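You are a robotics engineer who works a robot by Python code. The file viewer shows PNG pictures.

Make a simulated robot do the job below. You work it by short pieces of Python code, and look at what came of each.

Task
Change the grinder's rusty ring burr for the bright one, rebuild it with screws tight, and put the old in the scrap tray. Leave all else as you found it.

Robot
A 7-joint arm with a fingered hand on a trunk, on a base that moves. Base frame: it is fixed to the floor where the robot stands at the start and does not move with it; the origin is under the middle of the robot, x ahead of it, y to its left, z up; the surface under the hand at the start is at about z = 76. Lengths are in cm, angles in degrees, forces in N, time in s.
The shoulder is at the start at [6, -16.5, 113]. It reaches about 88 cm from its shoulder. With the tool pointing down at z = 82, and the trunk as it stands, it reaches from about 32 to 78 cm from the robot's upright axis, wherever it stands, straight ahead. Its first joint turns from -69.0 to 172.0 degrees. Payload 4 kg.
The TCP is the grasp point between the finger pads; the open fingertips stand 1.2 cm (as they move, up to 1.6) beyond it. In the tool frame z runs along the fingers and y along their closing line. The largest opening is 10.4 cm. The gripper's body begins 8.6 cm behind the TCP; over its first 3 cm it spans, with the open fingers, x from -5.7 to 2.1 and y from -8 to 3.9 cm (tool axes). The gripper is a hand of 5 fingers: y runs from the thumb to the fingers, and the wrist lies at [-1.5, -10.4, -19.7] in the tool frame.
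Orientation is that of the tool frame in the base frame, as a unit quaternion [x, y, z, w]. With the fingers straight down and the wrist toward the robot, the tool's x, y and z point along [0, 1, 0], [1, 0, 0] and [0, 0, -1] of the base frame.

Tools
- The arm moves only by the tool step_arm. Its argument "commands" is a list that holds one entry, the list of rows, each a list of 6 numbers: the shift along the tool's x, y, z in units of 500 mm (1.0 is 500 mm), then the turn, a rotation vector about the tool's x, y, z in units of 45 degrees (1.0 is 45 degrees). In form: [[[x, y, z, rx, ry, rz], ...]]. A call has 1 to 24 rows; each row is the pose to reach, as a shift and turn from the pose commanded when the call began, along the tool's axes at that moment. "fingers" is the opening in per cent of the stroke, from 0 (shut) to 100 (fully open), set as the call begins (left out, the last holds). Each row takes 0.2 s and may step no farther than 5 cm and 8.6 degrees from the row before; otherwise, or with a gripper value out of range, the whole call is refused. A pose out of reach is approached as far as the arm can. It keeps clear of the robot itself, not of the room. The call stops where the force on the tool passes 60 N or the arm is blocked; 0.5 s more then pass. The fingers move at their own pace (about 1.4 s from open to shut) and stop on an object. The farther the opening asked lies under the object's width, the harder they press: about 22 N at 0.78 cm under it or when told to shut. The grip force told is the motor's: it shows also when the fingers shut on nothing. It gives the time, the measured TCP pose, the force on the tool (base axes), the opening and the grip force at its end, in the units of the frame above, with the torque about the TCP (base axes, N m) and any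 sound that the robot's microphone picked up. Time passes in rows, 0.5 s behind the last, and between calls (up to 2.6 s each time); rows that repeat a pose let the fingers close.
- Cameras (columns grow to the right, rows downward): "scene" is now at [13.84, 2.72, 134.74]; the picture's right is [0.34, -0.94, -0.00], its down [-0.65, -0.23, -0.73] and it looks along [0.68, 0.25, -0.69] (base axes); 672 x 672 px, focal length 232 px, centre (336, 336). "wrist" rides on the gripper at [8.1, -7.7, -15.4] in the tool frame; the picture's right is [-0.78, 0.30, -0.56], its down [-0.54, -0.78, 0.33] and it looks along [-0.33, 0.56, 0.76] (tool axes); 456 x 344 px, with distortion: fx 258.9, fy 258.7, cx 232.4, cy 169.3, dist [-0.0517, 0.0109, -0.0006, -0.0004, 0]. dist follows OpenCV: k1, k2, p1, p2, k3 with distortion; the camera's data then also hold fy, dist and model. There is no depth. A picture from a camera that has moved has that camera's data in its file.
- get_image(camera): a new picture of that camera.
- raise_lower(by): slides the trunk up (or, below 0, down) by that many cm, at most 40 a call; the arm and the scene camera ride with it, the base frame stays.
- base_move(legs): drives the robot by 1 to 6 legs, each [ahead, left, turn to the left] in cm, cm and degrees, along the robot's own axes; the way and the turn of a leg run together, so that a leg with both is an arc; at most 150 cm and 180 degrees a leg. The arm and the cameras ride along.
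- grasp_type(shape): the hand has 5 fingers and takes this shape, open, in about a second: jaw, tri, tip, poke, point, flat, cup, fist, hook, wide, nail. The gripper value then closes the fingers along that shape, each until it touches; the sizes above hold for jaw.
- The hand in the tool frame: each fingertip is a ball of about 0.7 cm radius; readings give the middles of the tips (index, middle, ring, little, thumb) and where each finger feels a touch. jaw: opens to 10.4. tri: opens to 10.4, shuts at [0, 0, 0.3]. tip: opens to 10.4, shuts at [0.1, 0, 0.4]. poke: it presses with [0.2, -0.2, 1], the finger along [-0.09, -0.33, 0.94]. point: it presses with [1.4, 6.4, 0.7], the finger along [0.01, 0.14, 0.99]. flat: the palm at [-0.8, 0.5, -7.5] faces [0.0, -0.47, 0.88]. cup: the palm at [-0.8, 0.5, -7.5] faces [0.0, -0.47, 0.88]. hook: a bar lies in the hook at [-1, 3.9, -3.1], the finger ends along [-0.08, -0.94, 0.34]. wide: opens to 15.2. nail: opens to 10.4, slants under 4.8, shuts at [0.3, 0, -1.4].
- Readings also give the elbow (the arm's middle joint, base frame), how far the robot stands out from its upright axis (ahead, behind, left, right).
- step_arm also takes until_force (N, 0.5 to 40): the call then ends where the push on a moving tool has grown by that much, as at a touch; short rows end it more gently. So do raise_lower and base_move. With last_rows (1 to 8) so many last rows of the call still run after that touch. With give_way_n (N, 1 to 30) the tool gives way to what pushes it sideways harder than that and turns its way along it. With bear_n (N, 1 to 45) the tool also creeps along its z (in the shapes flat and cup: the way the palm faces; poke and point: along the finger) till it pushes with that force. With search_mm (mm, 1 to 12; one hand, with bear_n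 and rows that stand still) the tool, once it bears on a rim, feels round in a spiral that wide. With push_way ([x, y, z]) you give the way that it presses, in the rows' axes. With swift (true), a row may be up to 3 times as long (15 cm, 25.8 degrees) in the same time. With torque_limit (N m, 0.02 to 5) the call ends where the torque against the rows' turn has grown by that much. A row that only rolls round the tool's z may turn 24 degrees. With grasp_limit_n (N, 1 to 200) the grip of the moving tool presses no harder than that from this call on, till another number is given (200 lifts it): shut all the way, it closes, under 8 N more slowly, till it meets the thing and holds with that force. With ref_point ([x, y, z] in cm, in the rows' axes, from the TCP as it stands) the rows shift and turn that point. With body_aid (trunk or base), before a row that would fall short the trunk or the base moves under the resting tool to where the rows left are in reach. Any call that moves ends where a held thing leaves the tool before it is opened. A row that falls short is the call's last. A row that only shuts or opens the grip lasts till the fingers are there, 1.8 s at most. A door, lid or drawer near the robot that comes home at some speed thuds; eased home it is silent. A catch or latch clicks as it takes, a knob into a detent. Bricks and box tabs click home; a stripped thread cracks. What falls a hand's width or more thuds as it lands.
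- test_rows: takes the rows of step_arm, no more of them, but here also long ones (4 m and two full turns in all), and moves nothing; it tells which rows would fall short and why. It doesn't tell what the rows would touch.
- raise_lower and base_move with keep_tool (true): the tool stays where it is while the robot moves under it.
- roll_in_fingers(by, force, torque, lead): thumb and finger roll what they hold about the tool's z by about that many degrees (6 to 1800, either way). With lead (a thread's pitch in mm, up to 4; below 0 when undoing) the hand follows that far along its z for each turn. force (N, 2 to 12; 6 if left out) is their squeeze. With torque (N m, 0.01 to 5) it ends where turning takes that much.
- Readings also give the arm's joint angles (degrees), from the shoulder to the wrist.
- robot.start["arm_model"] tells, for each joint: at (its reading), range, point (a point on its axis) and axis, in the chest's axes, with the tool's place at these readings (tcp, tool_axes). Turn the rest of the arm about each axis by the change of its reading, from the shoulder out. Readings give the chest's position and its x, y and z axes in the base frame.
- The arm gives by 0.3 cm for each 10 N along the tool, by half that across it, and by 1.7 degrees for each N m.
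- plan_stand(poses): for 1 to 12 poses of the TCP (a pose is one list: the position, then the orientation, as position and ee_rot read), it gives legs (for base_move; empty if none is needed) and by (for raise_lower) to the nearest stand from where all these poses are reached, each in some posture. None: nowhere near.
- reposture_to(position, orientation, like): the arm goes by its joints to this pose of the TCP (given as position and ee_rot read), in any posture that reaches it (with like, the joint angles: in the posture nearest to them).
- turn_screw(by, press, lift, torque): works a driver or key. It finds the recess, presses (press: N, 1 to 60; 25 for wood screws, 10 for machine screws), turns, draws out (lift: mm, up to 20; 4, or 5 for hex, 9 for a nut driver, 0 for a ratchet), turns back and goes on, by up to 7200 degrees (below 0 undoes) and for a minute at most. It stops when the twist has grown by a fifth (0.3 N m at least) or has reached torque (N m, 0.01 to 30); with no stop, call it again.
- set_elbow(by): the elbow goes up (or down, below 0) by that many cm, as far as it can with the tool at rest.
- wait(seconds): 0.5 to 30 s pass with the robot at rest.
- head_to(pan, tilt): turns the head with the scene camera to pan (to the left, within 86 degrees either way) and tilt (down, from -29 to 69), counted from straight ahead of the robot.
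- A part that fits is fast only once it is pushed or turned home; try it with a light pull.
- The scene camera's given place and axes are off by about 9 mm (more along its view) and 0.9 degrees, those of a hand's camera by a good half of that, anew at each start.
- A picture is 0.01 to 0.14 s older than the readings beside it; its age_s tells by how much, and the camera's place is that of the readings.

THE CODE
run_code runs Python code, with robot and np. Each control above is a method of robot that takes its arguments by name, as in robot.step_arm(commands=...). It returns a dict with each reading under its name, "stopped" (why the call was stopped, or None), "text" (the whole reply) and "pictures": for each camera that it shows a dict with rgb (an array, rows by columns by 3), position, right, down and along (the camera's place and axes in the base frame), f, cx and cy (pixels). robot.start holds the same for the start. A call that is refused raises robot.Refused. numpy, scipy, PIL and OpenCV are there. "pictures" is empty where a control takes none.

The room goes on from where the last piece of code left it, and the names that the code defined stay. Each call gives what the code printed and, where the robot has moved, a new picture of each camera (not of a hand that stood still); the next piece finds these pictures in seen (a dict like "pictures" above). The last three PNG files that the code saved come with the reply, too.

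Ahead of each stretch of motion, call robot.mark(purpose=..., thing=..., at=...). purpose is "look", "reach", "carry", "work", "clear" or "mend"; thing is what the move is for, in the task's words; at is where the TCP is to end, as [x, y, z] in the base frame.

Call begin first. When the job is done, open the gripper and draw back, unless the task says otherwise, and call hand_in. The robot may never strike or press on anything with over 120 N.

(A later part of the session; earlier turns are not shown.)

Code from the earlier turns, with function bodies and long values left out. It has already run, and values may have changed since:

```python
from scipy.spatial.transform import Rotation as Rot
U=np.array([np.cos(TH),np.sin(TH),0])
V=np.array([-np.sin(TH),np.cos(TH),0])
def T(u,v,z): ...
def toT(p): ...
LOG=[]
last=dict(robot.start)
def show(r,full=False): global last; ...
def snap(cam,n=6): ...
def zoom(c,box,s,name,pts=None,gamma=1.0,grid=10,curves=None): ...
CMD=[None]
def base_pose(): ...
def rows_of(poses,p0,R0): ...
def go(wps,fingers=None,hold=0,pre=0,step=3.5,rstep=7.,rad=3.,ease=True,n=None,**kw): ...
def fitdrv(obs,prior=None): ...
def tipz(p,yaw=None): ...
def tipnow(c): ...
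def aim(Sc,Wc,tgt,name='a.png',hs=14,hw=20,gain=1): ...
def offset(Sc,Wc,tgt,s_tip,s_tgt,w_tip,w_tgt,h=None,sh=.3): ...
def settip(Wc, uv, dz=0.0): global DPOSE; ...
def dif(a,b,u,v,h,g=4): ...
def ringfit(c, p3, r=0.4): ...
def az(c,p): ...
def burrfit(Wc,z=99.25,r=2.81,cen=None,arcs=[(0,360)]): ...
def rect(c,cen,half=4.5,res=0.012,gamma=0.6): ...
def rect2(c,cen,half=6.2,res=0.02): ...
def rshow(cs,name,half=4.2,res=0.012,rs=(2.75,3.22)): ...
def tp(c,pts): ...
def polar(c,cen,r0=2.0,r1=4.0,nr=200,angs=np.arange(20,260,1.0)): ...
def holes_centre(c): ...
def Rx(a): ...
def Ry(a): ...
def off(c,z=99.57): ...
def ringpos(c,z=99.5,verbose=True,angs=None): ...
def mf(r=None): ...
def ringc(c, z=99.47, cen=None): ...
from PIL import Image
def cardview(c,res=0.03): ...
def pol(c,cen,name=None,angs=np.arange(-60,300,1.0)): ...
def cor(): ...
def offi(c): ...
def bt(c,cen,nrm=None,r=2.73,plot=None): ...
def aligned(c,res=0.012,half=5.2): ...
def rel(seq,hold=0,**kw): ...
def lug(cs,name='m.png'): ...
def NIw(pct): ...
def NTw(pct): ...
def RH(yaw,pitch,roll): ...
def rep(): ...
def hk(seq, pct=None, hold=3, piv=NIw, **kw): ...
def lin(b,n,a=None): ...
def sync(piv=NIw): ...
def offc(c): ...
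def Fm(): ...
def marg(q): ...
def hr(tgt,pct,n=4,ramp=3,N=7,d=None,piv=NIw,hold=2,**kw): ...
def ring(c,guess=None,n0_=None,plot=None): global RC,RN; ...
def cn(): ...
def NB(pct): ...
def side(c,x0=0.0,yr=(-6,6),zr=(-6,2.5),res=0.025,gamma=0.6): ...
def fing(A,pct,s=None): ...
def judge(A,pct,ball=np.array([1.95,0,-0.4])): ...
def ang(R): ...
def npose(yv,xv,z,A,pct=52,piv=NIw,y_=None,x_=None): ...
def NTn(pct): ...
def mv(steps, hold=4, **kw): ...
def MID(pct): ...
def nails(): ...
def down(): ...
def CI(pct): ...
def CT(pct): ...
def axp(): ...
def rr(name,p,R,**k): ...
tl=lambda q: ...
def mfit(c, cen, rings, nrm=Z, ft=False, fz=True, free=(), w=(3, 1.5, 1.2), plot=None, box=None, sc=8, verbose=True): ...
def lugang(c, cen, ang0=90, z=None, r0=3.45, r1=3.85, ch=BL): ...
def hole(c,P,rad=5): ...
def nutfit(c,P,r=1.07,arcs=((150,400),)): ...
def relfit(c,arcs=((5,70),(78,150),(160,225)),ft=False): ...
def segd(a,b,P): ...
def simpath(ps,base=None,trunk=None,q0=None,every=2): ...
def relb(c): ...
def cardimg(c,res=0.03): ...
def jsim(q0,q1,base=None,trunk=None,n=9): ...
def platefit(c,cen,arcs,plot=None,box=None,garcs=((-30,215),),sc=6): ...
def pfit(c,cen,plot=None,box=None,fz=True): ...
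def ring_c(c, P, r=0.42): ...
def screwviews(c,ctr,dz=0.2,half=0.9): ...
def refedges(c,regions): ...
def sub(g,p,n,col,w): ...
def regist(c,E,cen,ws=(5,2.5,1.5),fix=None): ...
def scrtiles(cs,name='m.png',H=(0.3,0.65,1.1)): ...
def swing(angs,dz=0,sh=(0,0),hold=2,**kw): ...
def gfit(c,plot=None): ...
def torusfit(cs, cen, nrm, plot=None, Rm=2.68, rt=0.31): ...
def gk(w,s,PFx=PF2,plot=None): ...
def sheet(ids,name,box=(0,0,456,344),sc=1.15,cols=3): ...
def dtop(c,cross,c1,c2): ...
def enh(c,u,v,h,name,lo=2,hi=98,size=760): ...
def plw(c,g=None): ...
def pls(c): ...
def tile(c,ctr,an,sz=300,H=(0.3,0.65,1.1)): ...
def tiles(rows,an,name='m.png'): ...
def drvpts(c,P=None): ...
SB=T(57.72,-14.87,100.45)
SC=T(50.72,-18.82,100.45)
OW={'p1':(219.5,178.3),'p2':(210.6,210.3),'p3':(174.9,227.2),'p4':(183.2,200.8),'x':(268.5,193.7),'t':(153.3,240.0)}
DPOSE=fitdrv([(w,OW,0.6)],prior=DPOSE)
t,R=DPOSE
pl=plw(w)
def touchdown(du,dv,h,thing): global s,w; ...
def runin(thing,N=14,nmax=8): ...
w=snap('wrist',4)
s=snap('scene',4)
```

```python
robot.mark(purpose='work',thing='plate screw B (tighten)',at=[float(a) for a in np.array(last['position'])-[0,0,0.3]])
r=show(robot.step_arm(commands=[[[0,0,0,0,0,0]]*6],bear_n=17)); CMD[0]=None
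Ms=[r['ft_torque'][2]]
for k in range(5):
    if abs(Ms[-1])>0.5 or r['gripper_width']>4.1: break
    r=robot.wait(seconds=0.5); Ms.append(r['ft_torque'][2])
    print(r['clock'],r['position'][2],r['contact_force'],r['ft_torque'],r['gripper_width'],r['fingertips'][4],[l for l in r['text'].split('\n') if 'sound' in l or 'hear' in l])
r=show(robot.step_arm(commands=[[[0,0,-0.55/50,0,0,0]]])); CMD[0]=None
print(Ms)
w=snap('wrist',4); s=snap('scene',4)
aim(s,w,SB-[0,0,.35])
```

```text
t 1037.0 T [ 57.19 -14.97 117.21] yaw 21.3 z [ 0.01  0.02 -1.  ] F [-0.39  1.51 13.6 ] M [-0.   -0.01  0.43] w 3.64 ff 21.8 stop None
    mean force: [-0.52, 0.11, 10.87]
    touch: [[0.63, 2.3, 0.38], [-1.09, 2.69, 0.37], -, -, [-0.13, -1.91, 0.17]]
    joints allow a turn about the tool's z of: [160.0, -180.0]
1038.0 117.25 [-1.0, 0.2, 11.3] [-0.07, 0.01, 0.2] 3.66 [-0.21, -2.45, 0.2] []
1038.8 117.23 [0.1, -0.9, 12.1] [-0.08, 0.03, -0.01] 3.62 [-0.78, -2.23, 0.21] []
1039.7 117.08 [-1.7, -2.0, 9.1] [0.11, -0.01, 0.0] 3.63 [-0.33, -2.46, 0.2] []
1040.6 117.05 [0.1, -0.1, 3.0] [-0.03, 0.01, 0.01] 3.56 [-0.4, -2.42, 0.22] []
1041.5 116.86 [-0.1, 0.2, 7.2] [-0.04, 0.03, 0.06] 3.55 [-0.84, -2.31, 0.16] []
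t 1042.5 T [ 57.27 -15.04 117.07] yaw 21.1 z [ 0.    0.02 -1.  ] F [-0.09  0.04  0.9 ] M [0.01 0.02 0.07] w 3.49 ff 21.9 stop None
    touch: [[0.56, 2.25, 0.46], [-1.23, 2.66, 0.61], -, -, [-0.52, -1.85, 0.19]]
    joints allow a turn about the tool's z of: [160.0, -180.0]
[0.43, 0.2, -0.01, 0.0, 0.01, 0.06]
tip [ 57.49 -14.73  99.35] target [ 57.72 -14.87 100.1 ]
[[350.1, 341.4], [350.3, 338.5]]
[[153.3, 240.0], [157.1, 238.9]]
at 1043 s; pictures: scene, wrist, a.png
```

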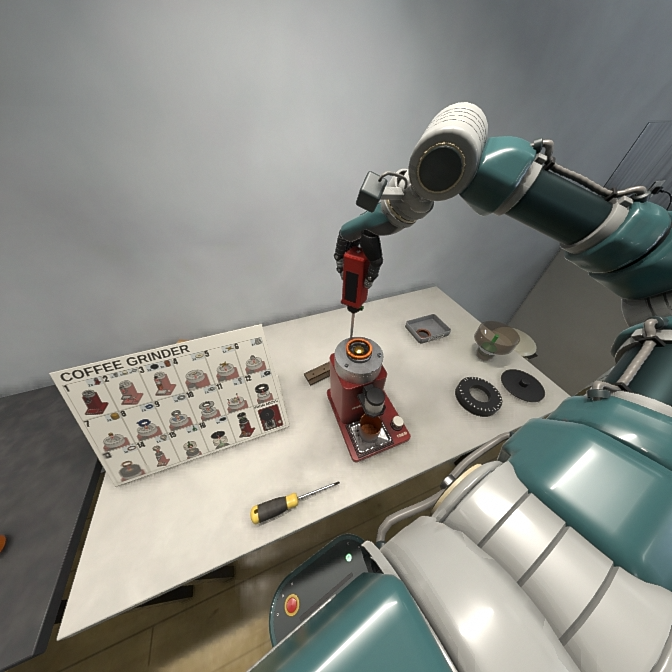

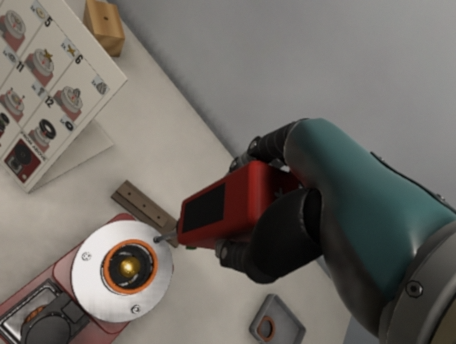

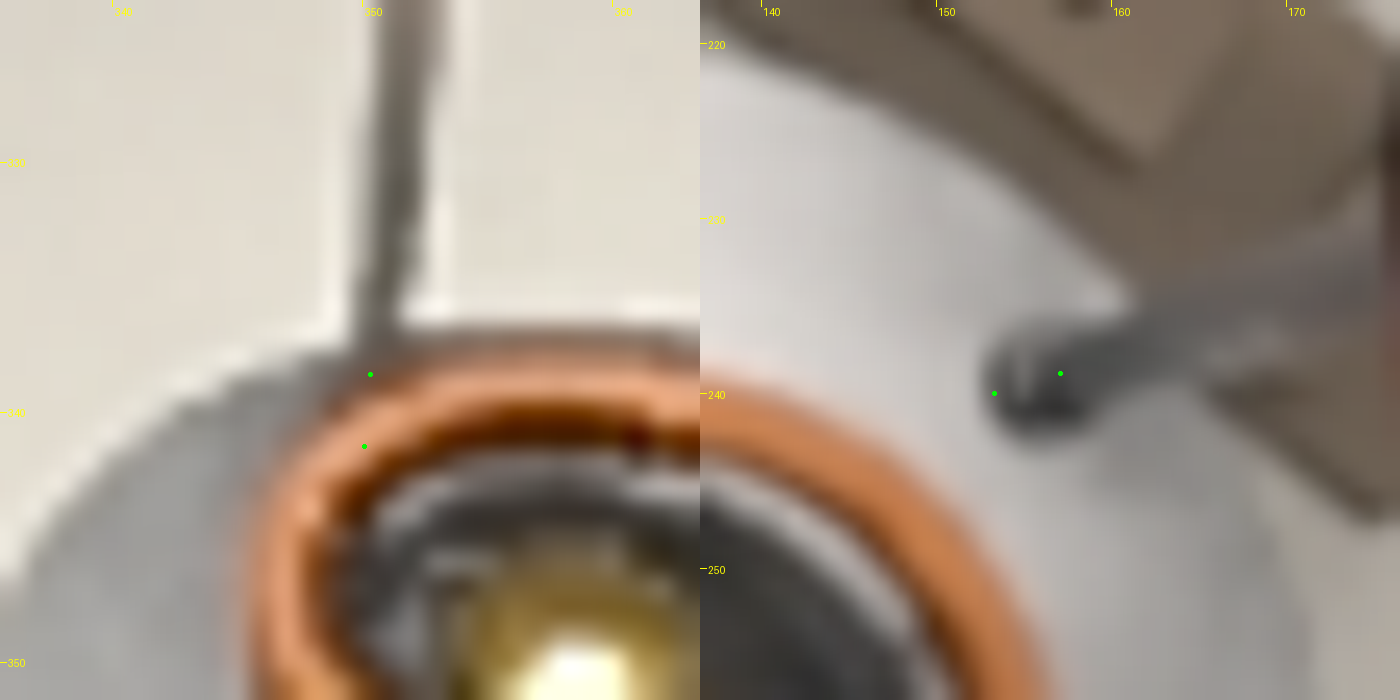

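```python
ks={}
for i,c in enumerate(LOG):
    for k,v in c.get('rd',{}).items():
        if k not in LOG[384]['rd']: ks.setdefault(k,[]).append((i,v))
for k,v in ks.items(): print(k,len(v),v[:4])
print(last['text'])
sheet([LOG[-6],LOG[-4],w],'m.png',(135,140,315,290),3.6,3)
sheet([LOG[-5],LOG[-3],s],'n.png',(325,225,405,375),6,3)
```

```text
mean force 212 [(4, [-0.07, -0.22, 0.12]), (5, [-0.07, -0.22, 0.12]), (10, [-0.36, -0.33, 1.02]), (11, [-0.36, -0.33, 1.02])]
stopped in row 8 5 [(16, "the force on the tool changed by as much as was asked; the commanded pose now lies on the row's line, as far along as the tool got"), (17, "the force on the tool changed by as much as was asked; the commanded pose now lies on the row's line, as far along as the tool got"), (259, 'the held thing left the tool; the commanded pose is now the measured one'), (361, "the force on the tool changed by as much as was asked; the commanded pose now lies on the row's line, as far along as the tool got")]
stopped in row 7 6 [(24, "the force on the tool changed by as much as was asked; the commanded pose now lies on the row's line, as far along as the tool got"), (25, "the force on the tool changed by as much as was asked; the commanded pose now lies on the row's line, as far along as the tool got"), (151, 'the held thing left the tool; the commanded pose is now the measured one'), (152, 'the held thing left the tool; the commanded pose is now the measured one')]
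turned 14 [(42, 0.0), (43, 0.0), (58, 0.0), (59, 0.0)]
stopped in row 9 6 [(48, "the force on the tool changed by as much as was asked; the commanded pose now lies on the row's line, as far along as the tool got"), (49, "the force on the tool changed by as much as was asked; the commanded pose now lies on the row's line, as far along as the tool got"), (99, "the force on the tool changed by as much as was asked; the commanded pose now lies on the row's line, as far along as the tool got"), (100, "the force on the tool changed by as much as was asked; the commanded pose now lies on the row's line, as far along as the tool got")]
heard 3 [(52, 'click'), (53, 'click'), (86, 'click')]
stopped in row 14 1 [(89, "the force on the tool changed by as much as was asked; the commanded pose now lies on the row's line, as far along as the tool got")]
stopped in row 5 3 [(113, 'the held thing left the tool; the commanded pose is now the measured one'), (114, 'the held thing left the tool; the commanded pose is now the measured one'), (144, 'the held thing left the tool; the commanded pose is now the measured one')]
stopped in row 4 9 [(124, 'the held thing left the tool; the commanded pose is now the measured one'), (125, 'the held thing left the tool; the commanded pose is now the measured one'), (126, 'the held thing left the tool; the commanded pose is now the measured one'), (127, 'the held thing left the tool; the commanded pose is now the measured one')]
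stopped in row 6 7 [(163, 'the held thing left the tool; the commanded pose is now the measured one'), (164, 'the held thing left the tool; the commanded pose is now the measured one'), (187, 'the held thing left the tool; the commanded pose is now the measured one'), (188, 'the held thing left the tool; the commanded pose is now the measured one')]
stopped in row 3 3 [(179, 'the held thing left the tool; the commanded pose is now the measured one'), (304, "the force on the tool changed by as much as was asked; the commanded pose now lies on the row's line, as far along as the tool got"), (340, "the force on the tool changed by as much as was asked; the commanded pose now lies on the row's line, as far along as the tool got")]
stopped in row 11 1 [(241, "the force on the tool changed by as much as was asked; the commanded pose now lies on the row's line, as far along as the tool got")]
stopped in row 10 4 [(253, 'the held thing left the tool; the commanded pose is now the measured one'), (254, 'the held thing left the tool; the commanded pose is now the measured one'), (343, "the force on the tool changed by as much as was asked; the commanded pose now lies on the row's line, as far along as the tool got"), (344, "the force on the tool changed by as much as was asked; the commanded pose now lies on the row's line, as far along as the tool got")]
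stopped in row 18 2 [(270, "the force on the tool changed by as much as was asked; the commanded pose now lies on the row's line, as far along as the tool got"), (271, "the force on the tool changed by as much as was asked; the commanded pose now lies on the row's line, as far along as the tool got")]
clock: 1042.5
position: [58.2, 10.88, 117.07]
ee_rot: [0.371, 0.928, 0.007, -0.007]
contact_force: [-0.1, 0.0, 0.9]
ft_torque: [0.0, 0.02, 0.07]
gripper_width: 3.49
finger_force: 21.9
shape: jaw
fingertips: [[0.67, 2.59, 0.37], [-1.17, 3.18, 0.51], [-2.77, 2.22, 0.09], [-4.31, 2.35, -1.18], [-0.74, -2.29, 0.17]]
touch: [[0.56, 2.25, 0.46], [-1.23, 2.66, 0.61], -, -, [-0.52, -1.85, 0.19]]
joint angles: [-12.6, 100.8, 41.1, 119.3, 98.2, -74.4, 26.6]
elbow: [41.42, -26.03, 126.02]
joints allow a turn about the tool's z of: [160.0, -180.0]
trunk travel left (down, up): [-68.3, 22.7]
robot x, y, heading: [5.44, 9.32, 34.8]
stands out: [50.8, 24.0, 24.0, 57.4]
chest position: [5.83, 9.14, 118.64]
chest axes: [[0.8198, 0.5726, -0.0013], [-0.5726, 0.8198, 0.0037], [0.0032, -0.0023, 1.0]]
head pan, tilt: [-29.9, 45.0]
at 1043 s; pictures: m.png, n.png
```

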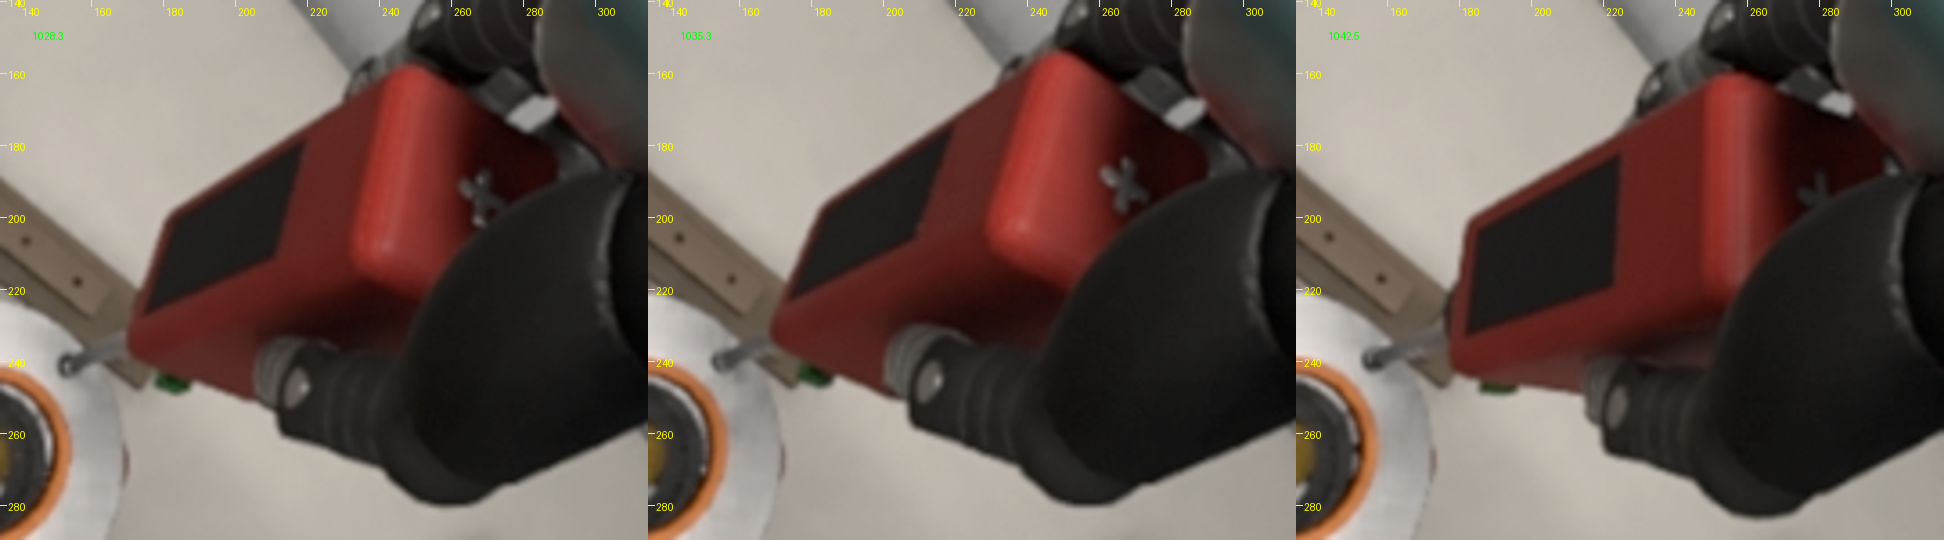

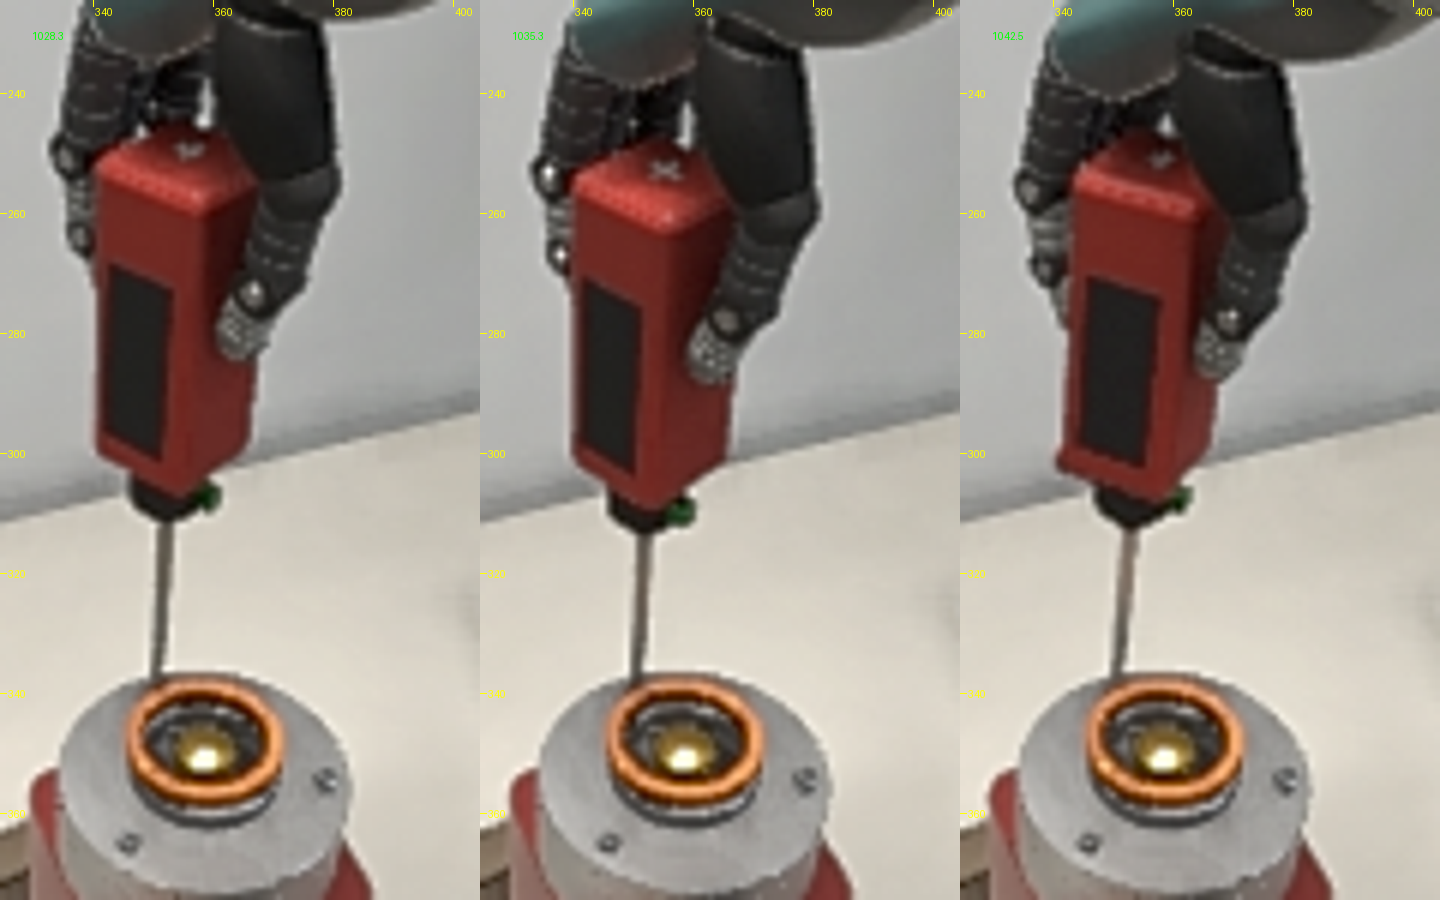

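```python
zoom(w,(145,160,295,260),9,'m.png',pts=list(drvpts(w).values()),gamma=0.5)
```

```text
at 1043 s; pictures: m.png
```

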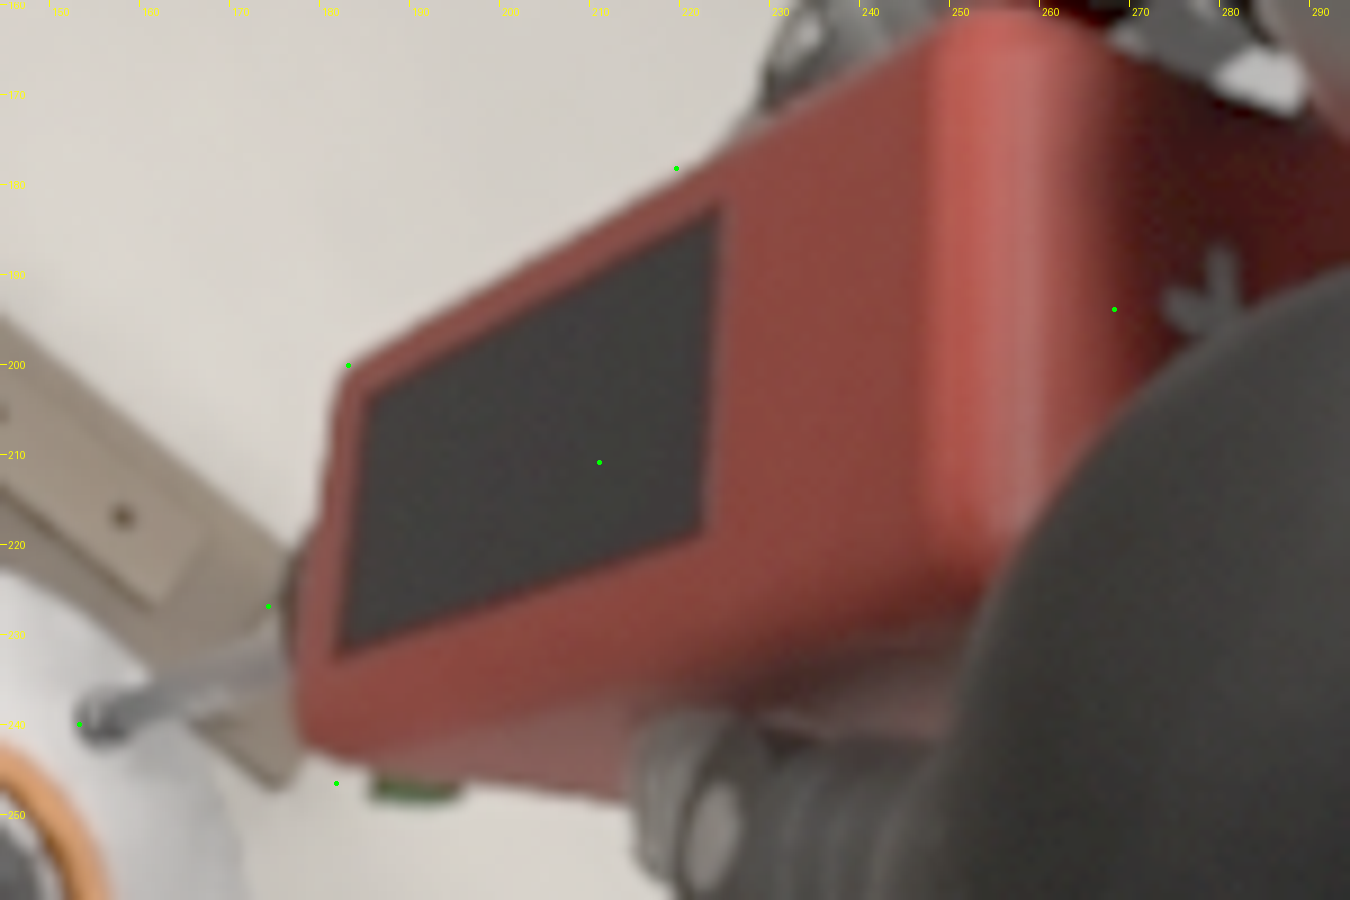

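```python
OW={'p1':(225,182),'p2':(222.5,219),'p3':(181.8,232.6),'p4':(184.8,203.7),'x':(280,194.3),'t':(156.0,239.3)}
DPOSE=fitdrv([(w,OW,0.6)],prior=DPOSE)
print('tip',toT(tipnow(w)))
p0,R0=base_pose()
tw=-np.degrees(Rot.from_matrix(DPOSE[1]).as_rotvec()[2])
pa,Ra=tipz(T(57.6,-14.9,103.0),21+tw)
pb,Rb=tipz(T(50.72,-18.82,103.0),35+tw)
pc,Rc=tipz(SC+[0,0,0.8],35+tw)
print(toT(pc),ang(Rc))
robot.mark(purpose='reach',thing='plate screw C',at=[float(a) for a in pc])
go([(p0+[0,0,1.5],R0),(pa,Ra),(pb,Rb),(pc,Rc)],step=1.5,rad=0.8,hold=1)
w=snap('wrist',6); s=snap('scene',6)
aim(s,w,SC); print(last['fingertips'])
zoom(w,(145,160,295,260),9,'m.png',pts=list(drvpts(w).values()),gamma=0.5)
```

```text
driver top [-0.37  0.43 -5.07] rot [  0.5    0.5  -18.03] tip [-0.21  0.21 17.01] rms 0.43
tip [ 57.56 -14.82 100.07]
[ 50.21 -18.77 118.25] [35.   -0.57  0.41]
t 1045.0 T [ 50.14 -18.88 118.27] yaw 34.6 z [ 0.02 -0.   -1.  ] F [ 0.18  0.14 -3.1 ] M [-0.03  0.04 -0.01] w 3.45 ff 22.0 stop None
    touch: [[0.46, 2.16, 0.43], [-1.16, 2.78, 0.5], -, -, [-0.87, -1.84, 0.08]]
    joints allow a turn about the tool's z of: [170.0, -170.0]
tip [ 50.73 -18.96 101.27] target [ 50.72 -18.82 100.45]
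[[379.5, 351.1], [378.5, 353.6]]
[[155.9, 239.4], [153.6, 239.6]]
[[0.7, 2.49, 0.45], [-0.98, 3.22, 0.55], [-2.77, 2.22, 0.09], [-4.31, 2.35, -1.18], [-1.1, -2.22, 0.08]]
at 1045 s; pictures: scene, wrist, a.png, m.png
```

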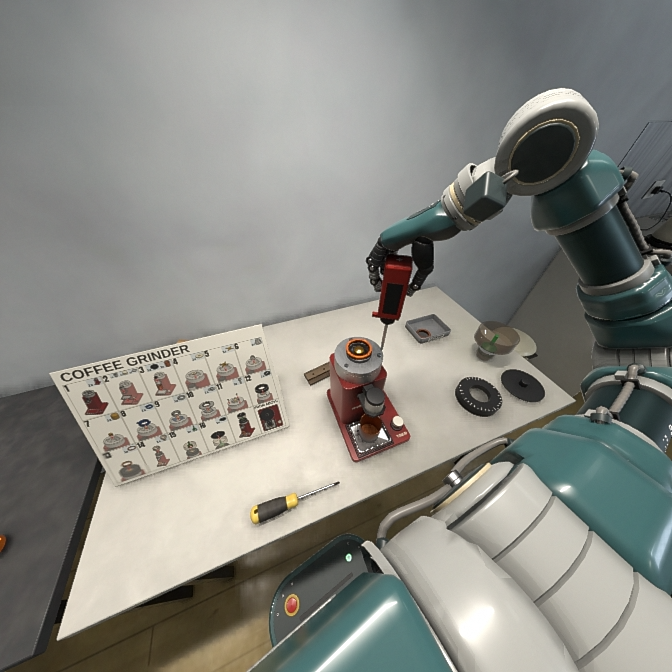

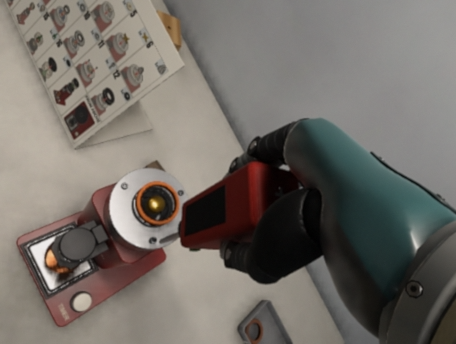

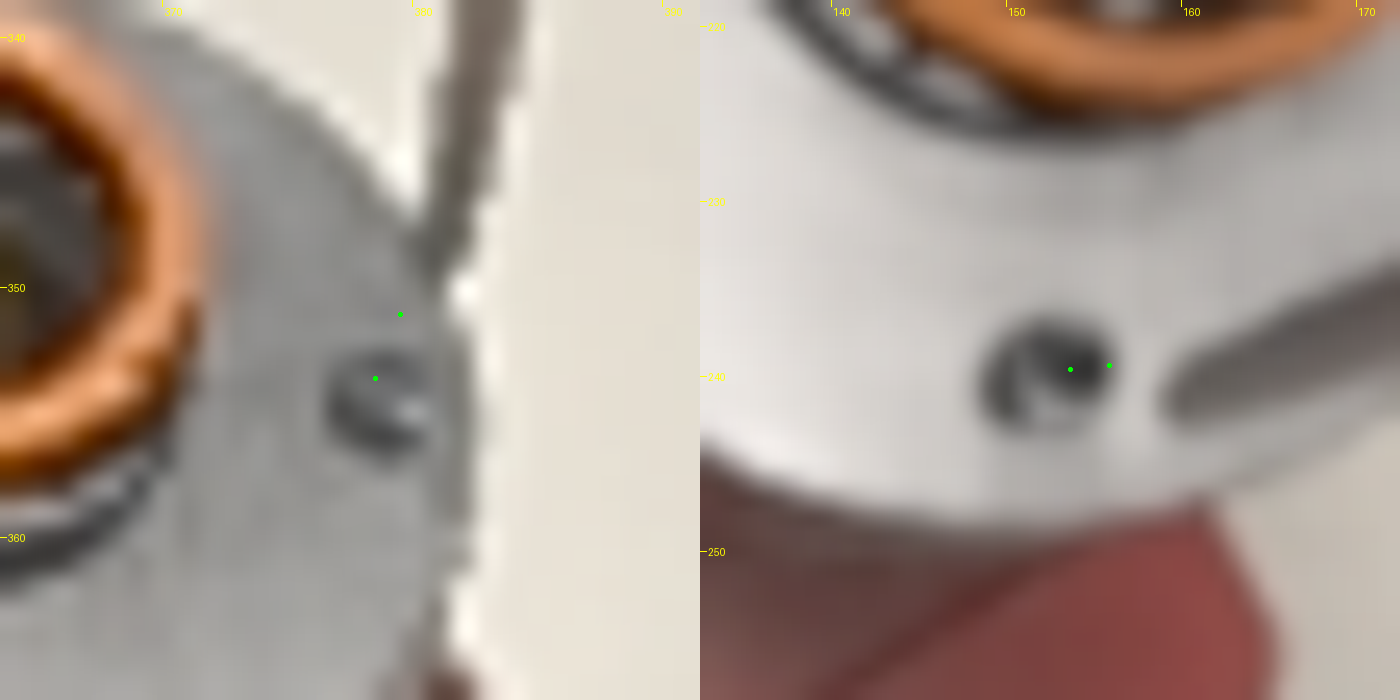

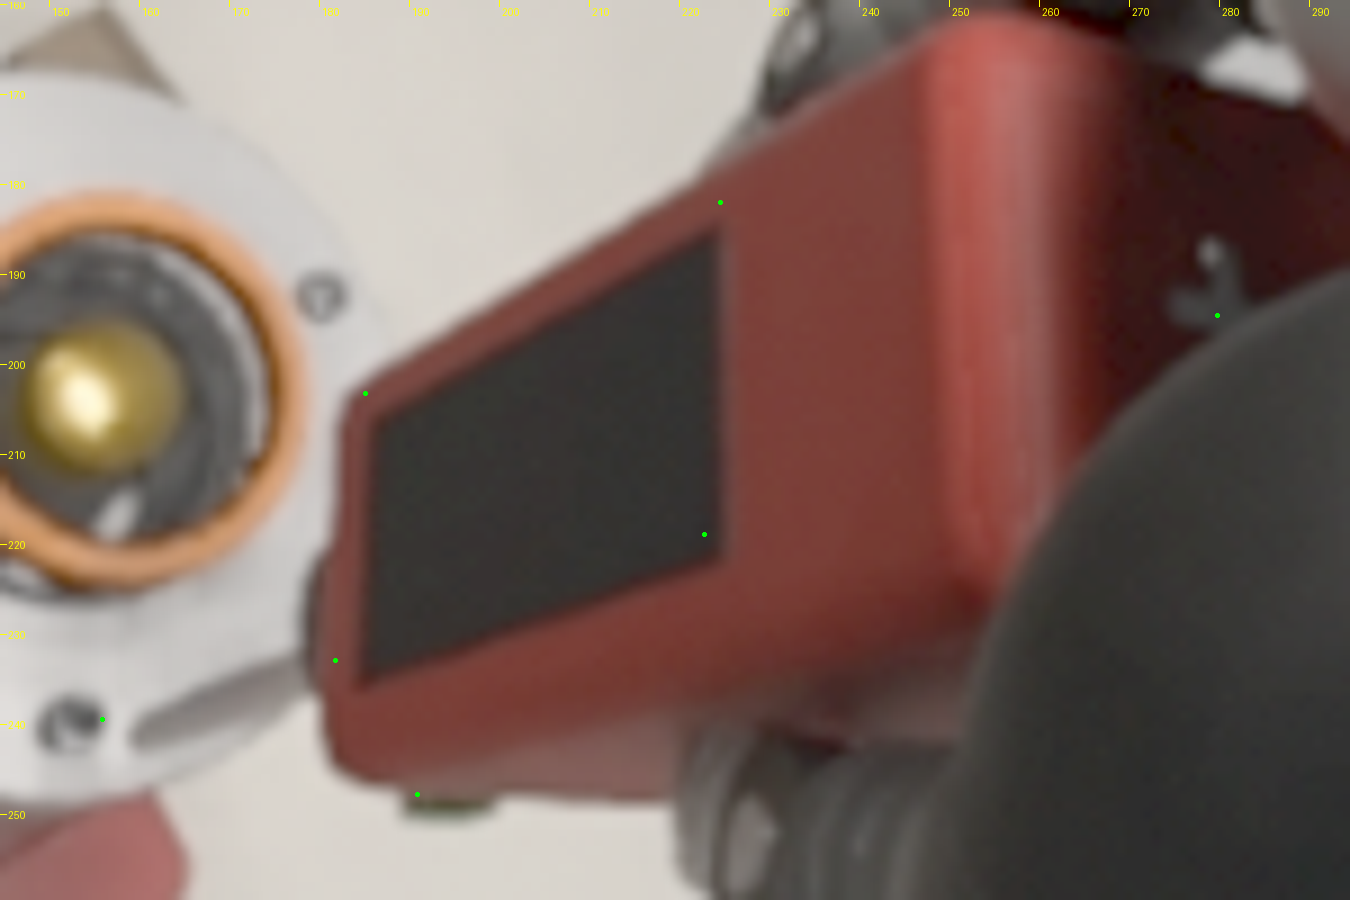

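```python
OW={'p1':(224.6,184.8),'p2':(224.8,221.8),'p3':(184.3,236),'p4':(185.8,206.6),'x':(280.2,193.8),'t':(159.0,241.7)}
DPOSE=fitdrv([(w,OW,0.6)],prior=DPOSE)
settip(w,(159.0,241.7))
t,R=DPOSE; print('driver axis in table',toT(w['R']@R[:,2]))
print('tip',toT(tipnow(w)))
x=offset(s,w,SC,(380.8,350.0),(378.7,354.0),(159.0,241.7),(152.9,239.8),h=0.85,sh=.2)
x2=offset(s,w,SC,None,None,(159.0,241.7),(152.9,239.8),h=0.85,sh=.1)
```

```text
driver top [-0.4   0.47 -5.07] rot [  1.06  -0.6  -21.96] tip [-0.7   0.11 17.  ] rms 0.46
tip in hand [-0.71  0.13 17.  ]
driver axis in table [ 0.01 -0.02 -1.  ]
tip [ 50.94 -19.41 101.28]
tip - target [ 0.28 -0.56  0.86] res [-0.  0.  0.  0.  0.]
tip - target [ 0.28 -0.56  0.85] res [-0.  0. -0.]
at 1045 s; pictures: none, as the robot has not moved
```

```python
def touchdown(du,dv,h,thing):
    global w,s
    p0,R0=base_pose()
    p1=p0+du*U+dv*V; d=max(0,h-0.45)
    robot.mark(purpose='reach',thing=thing,at=[float(a) for a in p1-[0,0,h]])
    ps=[((p0+p1)/2-[0,0,d*.3],R0),(p1-[0,0,d*.7],R0),(p1-[0,0,d],R0)]+[(p1-[0,0,d+0.15*k],R0) for k in range(1,9)]
    r=show(robot.step_arm(commands=[rows_of(ps,p0,R0)],until_force=3)); CMD[0]=None
    w=snap('wrist',6); s=snap('scene',6)
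touchdown(-0.28,0.56,0.85,'plate screw C')
aim(s,w,SC); print(last['fingertips'])
```

```text
t 1047.2 T [ 49.72 -18.26 117.36] yaw 34.6 z [ 0.02 -0.   -1.  ] F [ 0.   0.  -2.1] M [0.01 0.02 0.01] w 3.47 ff 21.8 stop stopped in row 8: the force on the tool changed by as much as was asked; the commanded pose now lies on the row's line, as far along as the tool got
    touch: [[0.52, 2.1, 0.41], [-1.12, 2.83, 0.5], -, -, [-0.97, -1.82, 0.1]]
    joints allow a turn about the tool's z of: [170.0, -170.0]
    stopped in row 8: the force on the tool changed by as much as was asked; the commanded pose now lies on the row's line, as far along as the tool got
tip [ 50.49 -18.77 100.37] target [ 50.72 -18.82 100.45]
[[378.7, 354.6], [378.5, 353.6]]
[[159.0, 241.7], [159.6, 241.8]]
[[0.7, 2.49, 0.45], [-0.98, 3.22, 0.55], [-2.77, 2.22, 0.09], [-4.31, 2.35, -1.18], [-1.1, -2.22, 0.08]]
at 1047 s; pictures: scene, wrist, a.png
```

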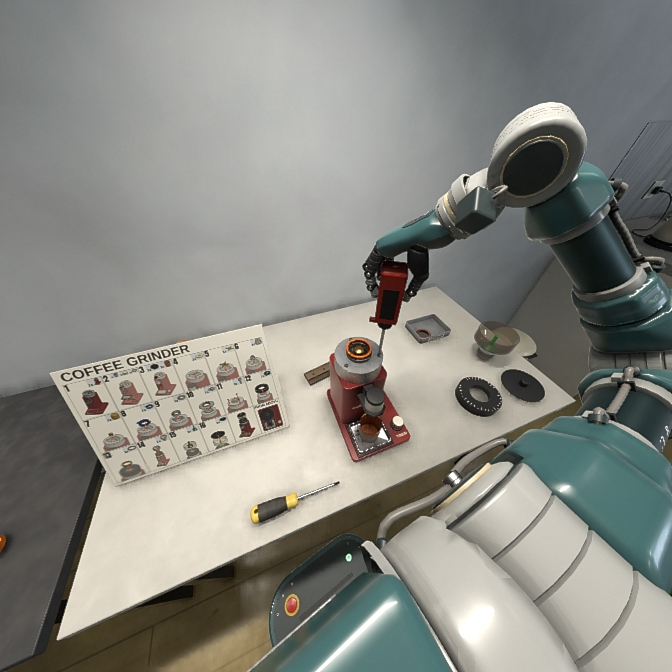

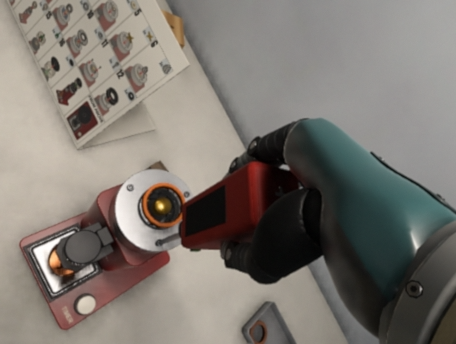

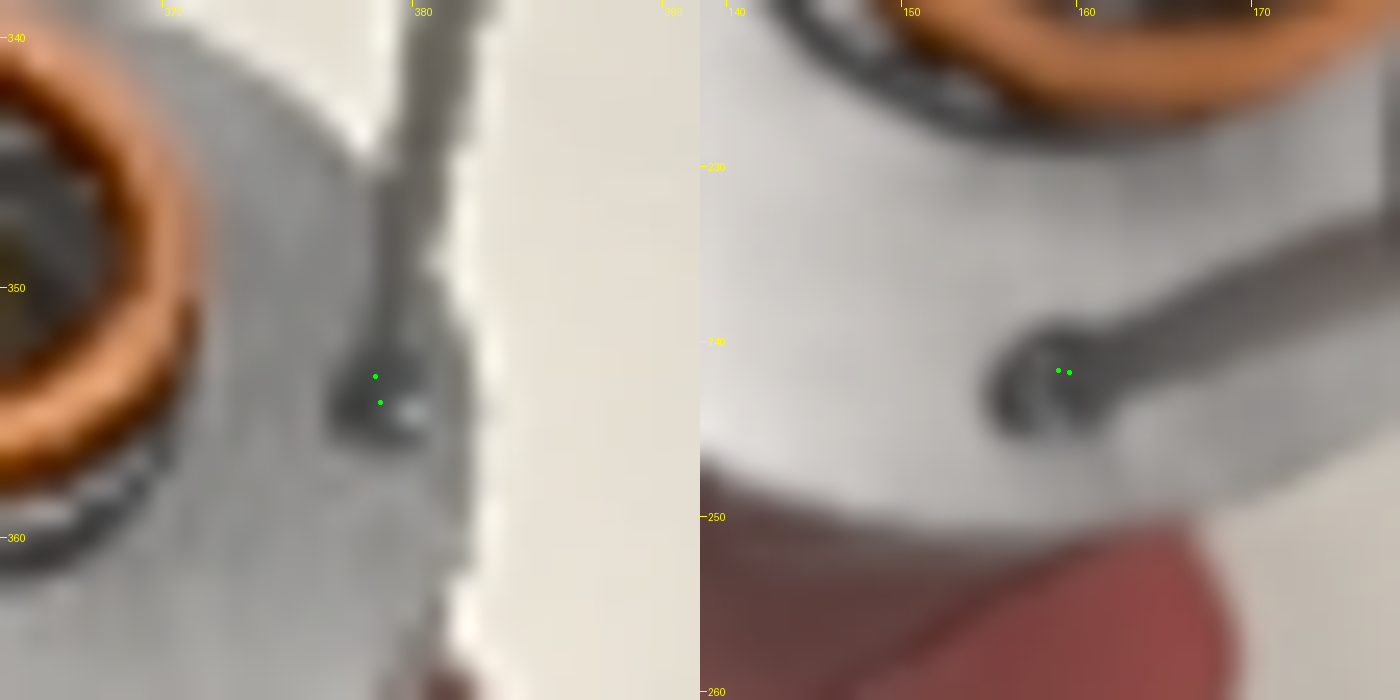

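```python
robot.mark(purpose='mend',thing='electric driver (square the grip)',at=[float(a) for a in last['position']])
r=show(robot.step_arm(commands=[[[0,0,0,0,0,0]]*5],fingers=0,grasp_limit_n=6)); CMD[0]=None
print(r['fingertips'])
w=snap('wrist',3)
zoom(w,(145,160,295,260),7,'m.png',pts=list(drvpts(w).values()),gamma=0.5)
```

```text
t 1048.7 T [ 49.69 -18.27 117.39] yaw 34.6 z [ 0.02 -0.   -1.  ] F [ 0.1  -0.27 -0.2 ] M [-0.05  0.05  0.  ] w 3.79 ff 5.7 stop None
    mean force: [-0.09, -0.2, -1.13]
    touch: [[0.48, 2.07, 0.4], [-1.06, 2.65, 0.45], -, -, [-0.44, -2.05, 0.2]]
    joints allow a turn about the tool's z of: [170.0, -170.0]
[[0.68, 2.62, 0.38], [-0.99, 3.15, 0.54], [-2.77, 2.22, 0.09], [-4.31, 2.35, -1.18], [-0.62, -2.55, 0.18]]
at 1049 s; pictures: scene, wrist, m.png
```

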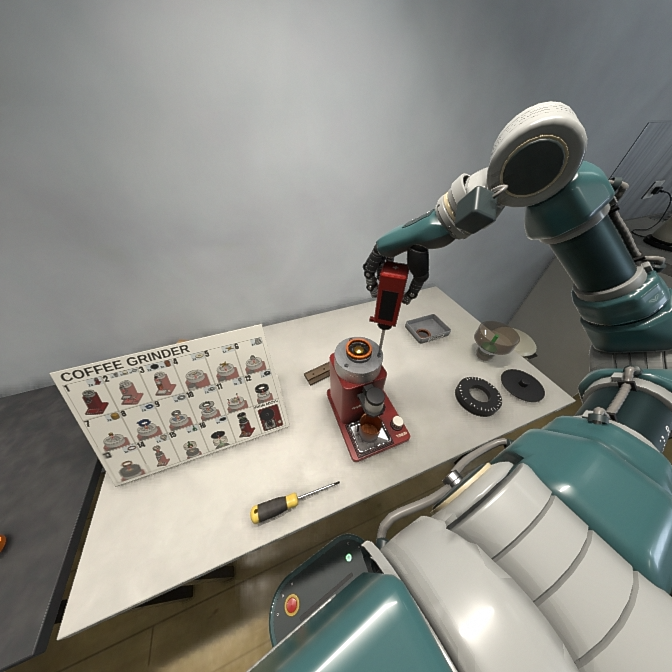

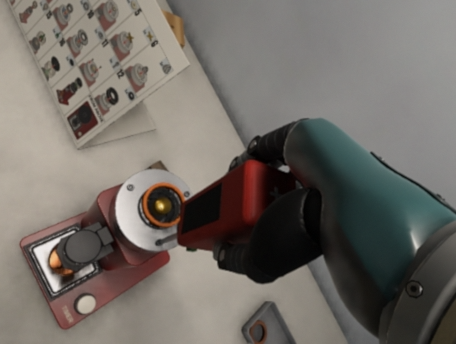

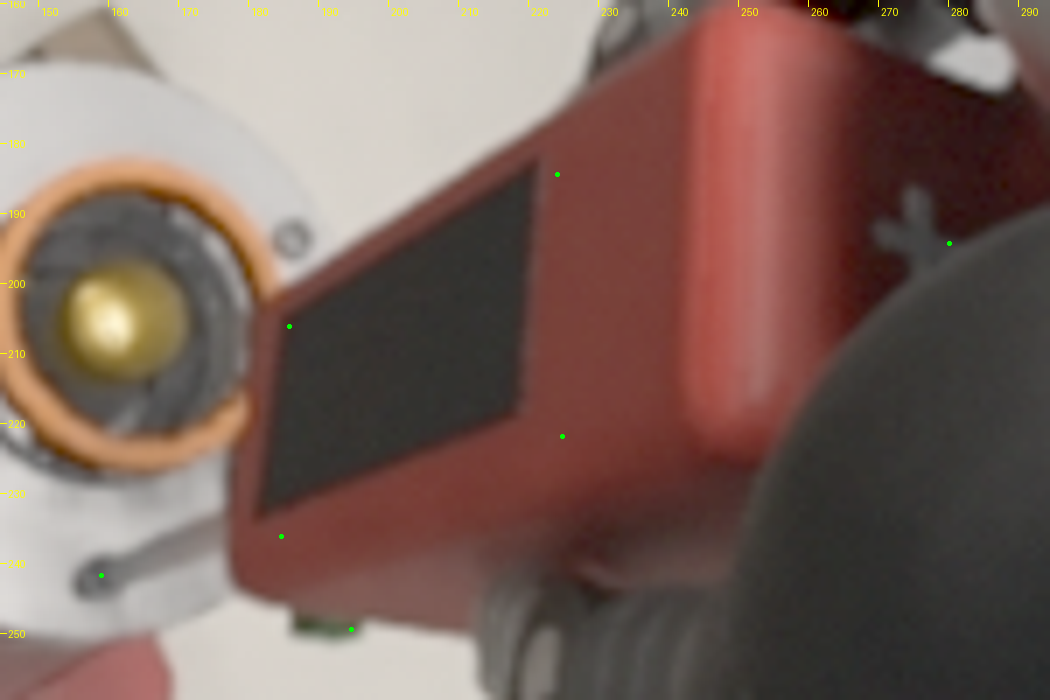

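```python
r=show(robot.step_arm(commands=[[[0,0,0,0,0,0]]*2],fingers=0,grasp_limit_n=200)); print(r['fingertips'])
robot.mark(purpose='work',thing='plate screw C (tighten)',at=[float(a) for a in np.array(last['position'])-[0,0,0.7]])
r=show(robot.step_arm(commands=[[[0,0,0,0,0,0]]*9],bear_n=12.5)); print(r['fingertips'])
r=show(robot.step_arm(commands=[[[0,0,-0.25/50,0,0,0]]])); CMD[0]=None; print(r['fingertips'])
w=snap('wrist',3); s=snap('scene',3)
zoom(w,(145,160,295,260),7,'m.png',pts=list(drvpts(w).values()),gamma=0.5)
tiles([[len(LOG)-6,len(LOG)-4,len(LOG)-1]],-120.4,'n.png')
```

```text
t 1049.4 T [ 49.72 -18.25 117.36] yaw 34.6 z [ 0.02 -0.   -1.  ] F [-0.13 -0.05 -1.7 ] M [ 0.01  0.   -0.01] w 3.6 ff 21.9 stop None
    mean force: [0.04, -0.56, -0.79]
    touch: [[0.59, 2.12, 0.43], [-1.17, 2.64, 0.5], -, -, [-0.78, -1.77, 0.18]]
    joints allow a turn about the tool's z of: [170.0, -170.0]
[[0.69, 2.51, 0.34], [-0.87, 3.23, 0.52], [-2.77, 2.22, 0.09], [-4.31, 2.35, -1.18], [-1.06, -2.33, 0.09]]
t 1051.3 T [ 49.87 -18.07 117.06] yaw 34.6 z [ 0.02  0.   -1.  ] F [0.58 0.28 9.6 ] M [-0.03 -0.02 -0.01] w 3.59 ff 22.0 stop None
    mean force: [-0.22, -0.01, 6.98]
    touch: [[0.63, 2.13, 0.28], [-1.1, 2.68, 0.54], -, -, [-0.93, -1.8, 0.06]]
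    joints allow a turn about the tool's z of: [170.0, -170.0]
[[0.69, 2.51, 0.34], [-0.87, 3.23, 0.52], [-2.77, 2.22, 0.09], [-4.31, 2.35, -1.18], [-1.09, -2.32, 0.0]]
t 1052.2 T [ 49.9  -18.15 116.97] yaw 34.6 z [ 0.02  0.   -1.  ] F [0.89 0.02 2.8 ] M [-0.    0.02  0.05] w 3.6 ff 21.7 stop None
    touch: [[0.56, 2.1, 0.44], [-1.11, 2.62, 0.44], -, -, [-0.92, -1.74, 0.17]]
    joints allow a turn about the tool's z of: [170.0, -170.0]
[[0.69, 2.51, 0.34], [-0.87, 3.23, 0.52], [-2.77, 2.22, 0.09], [-4.31, 2.35, -1.18], [-0.99, -2.28, 0.04]]
at 1055 s; pictures: scene, wrist, m.png, n.png
```

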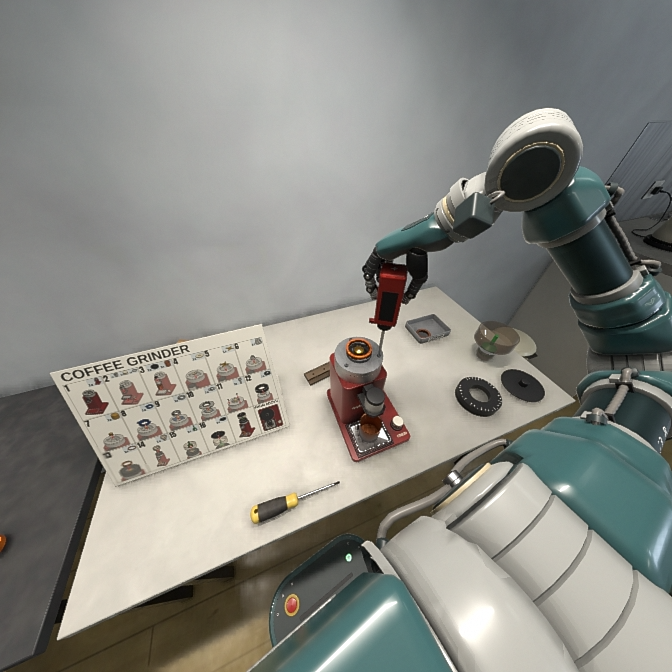

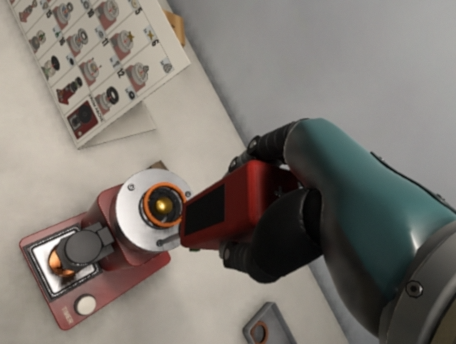

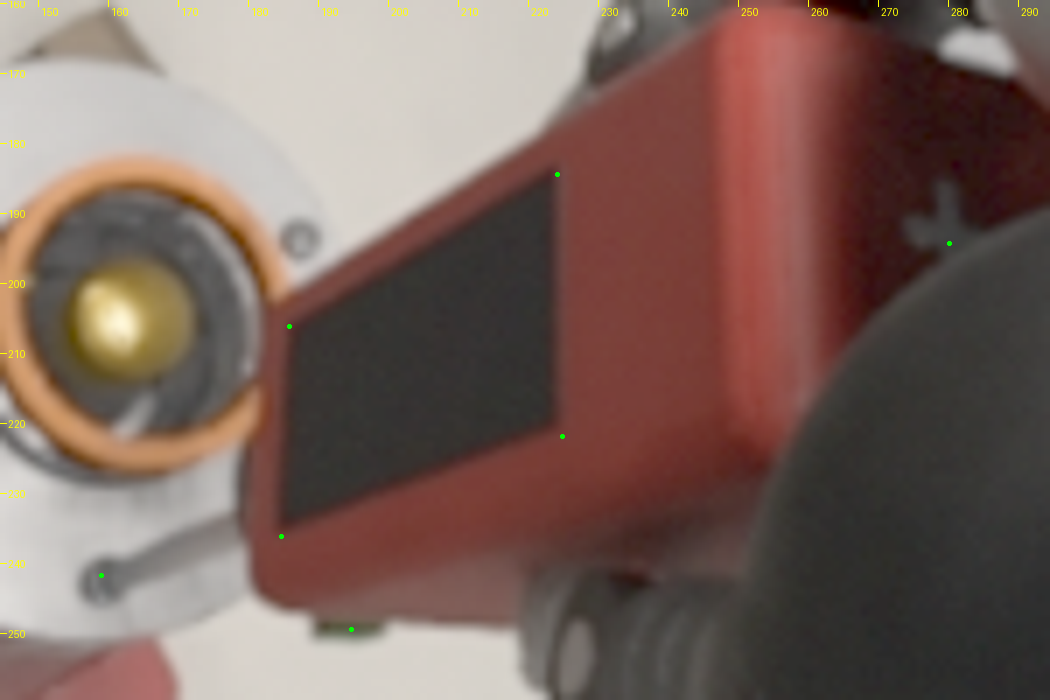

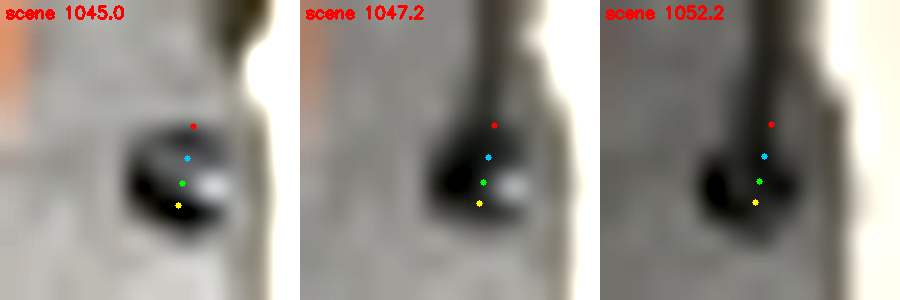

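```python
r=show(robot.wait(seconds=0.5)); print(r['fingertips'])
w=snap('wrist',2); s=snap('scene',2)
tiles([[len(LOG)-8,len(LOG)-3,len(LOG)-1]],-120.4,'n.png')
```

```text
t 1055.6 T [ 49.88 -18.12 116.92] yaw 34.6 z [ 0.02  0.   -1.  ] F [-0.45 -0.01  0.6 ] M [-0.04 -0.01  0.01] w 3.6 ff 21.6 stop None
    mean force: [0.02, 0.14, 1.78]
    touch: [[0.59, 2.15, 0.44], [-1.03, 2.6, 0.5], -, -, [-0.78, -1.78, 0.22]]
[[0.69, 2.51, 0.34], [-0.87, 3.23, 0.52], [-2.77, 2.22, 0.09], [-4.31, 2.35, -1.18], [-0.99, -2.28, 0.04]]
at 1056 s; pictures: scene, wrist, n.png
```

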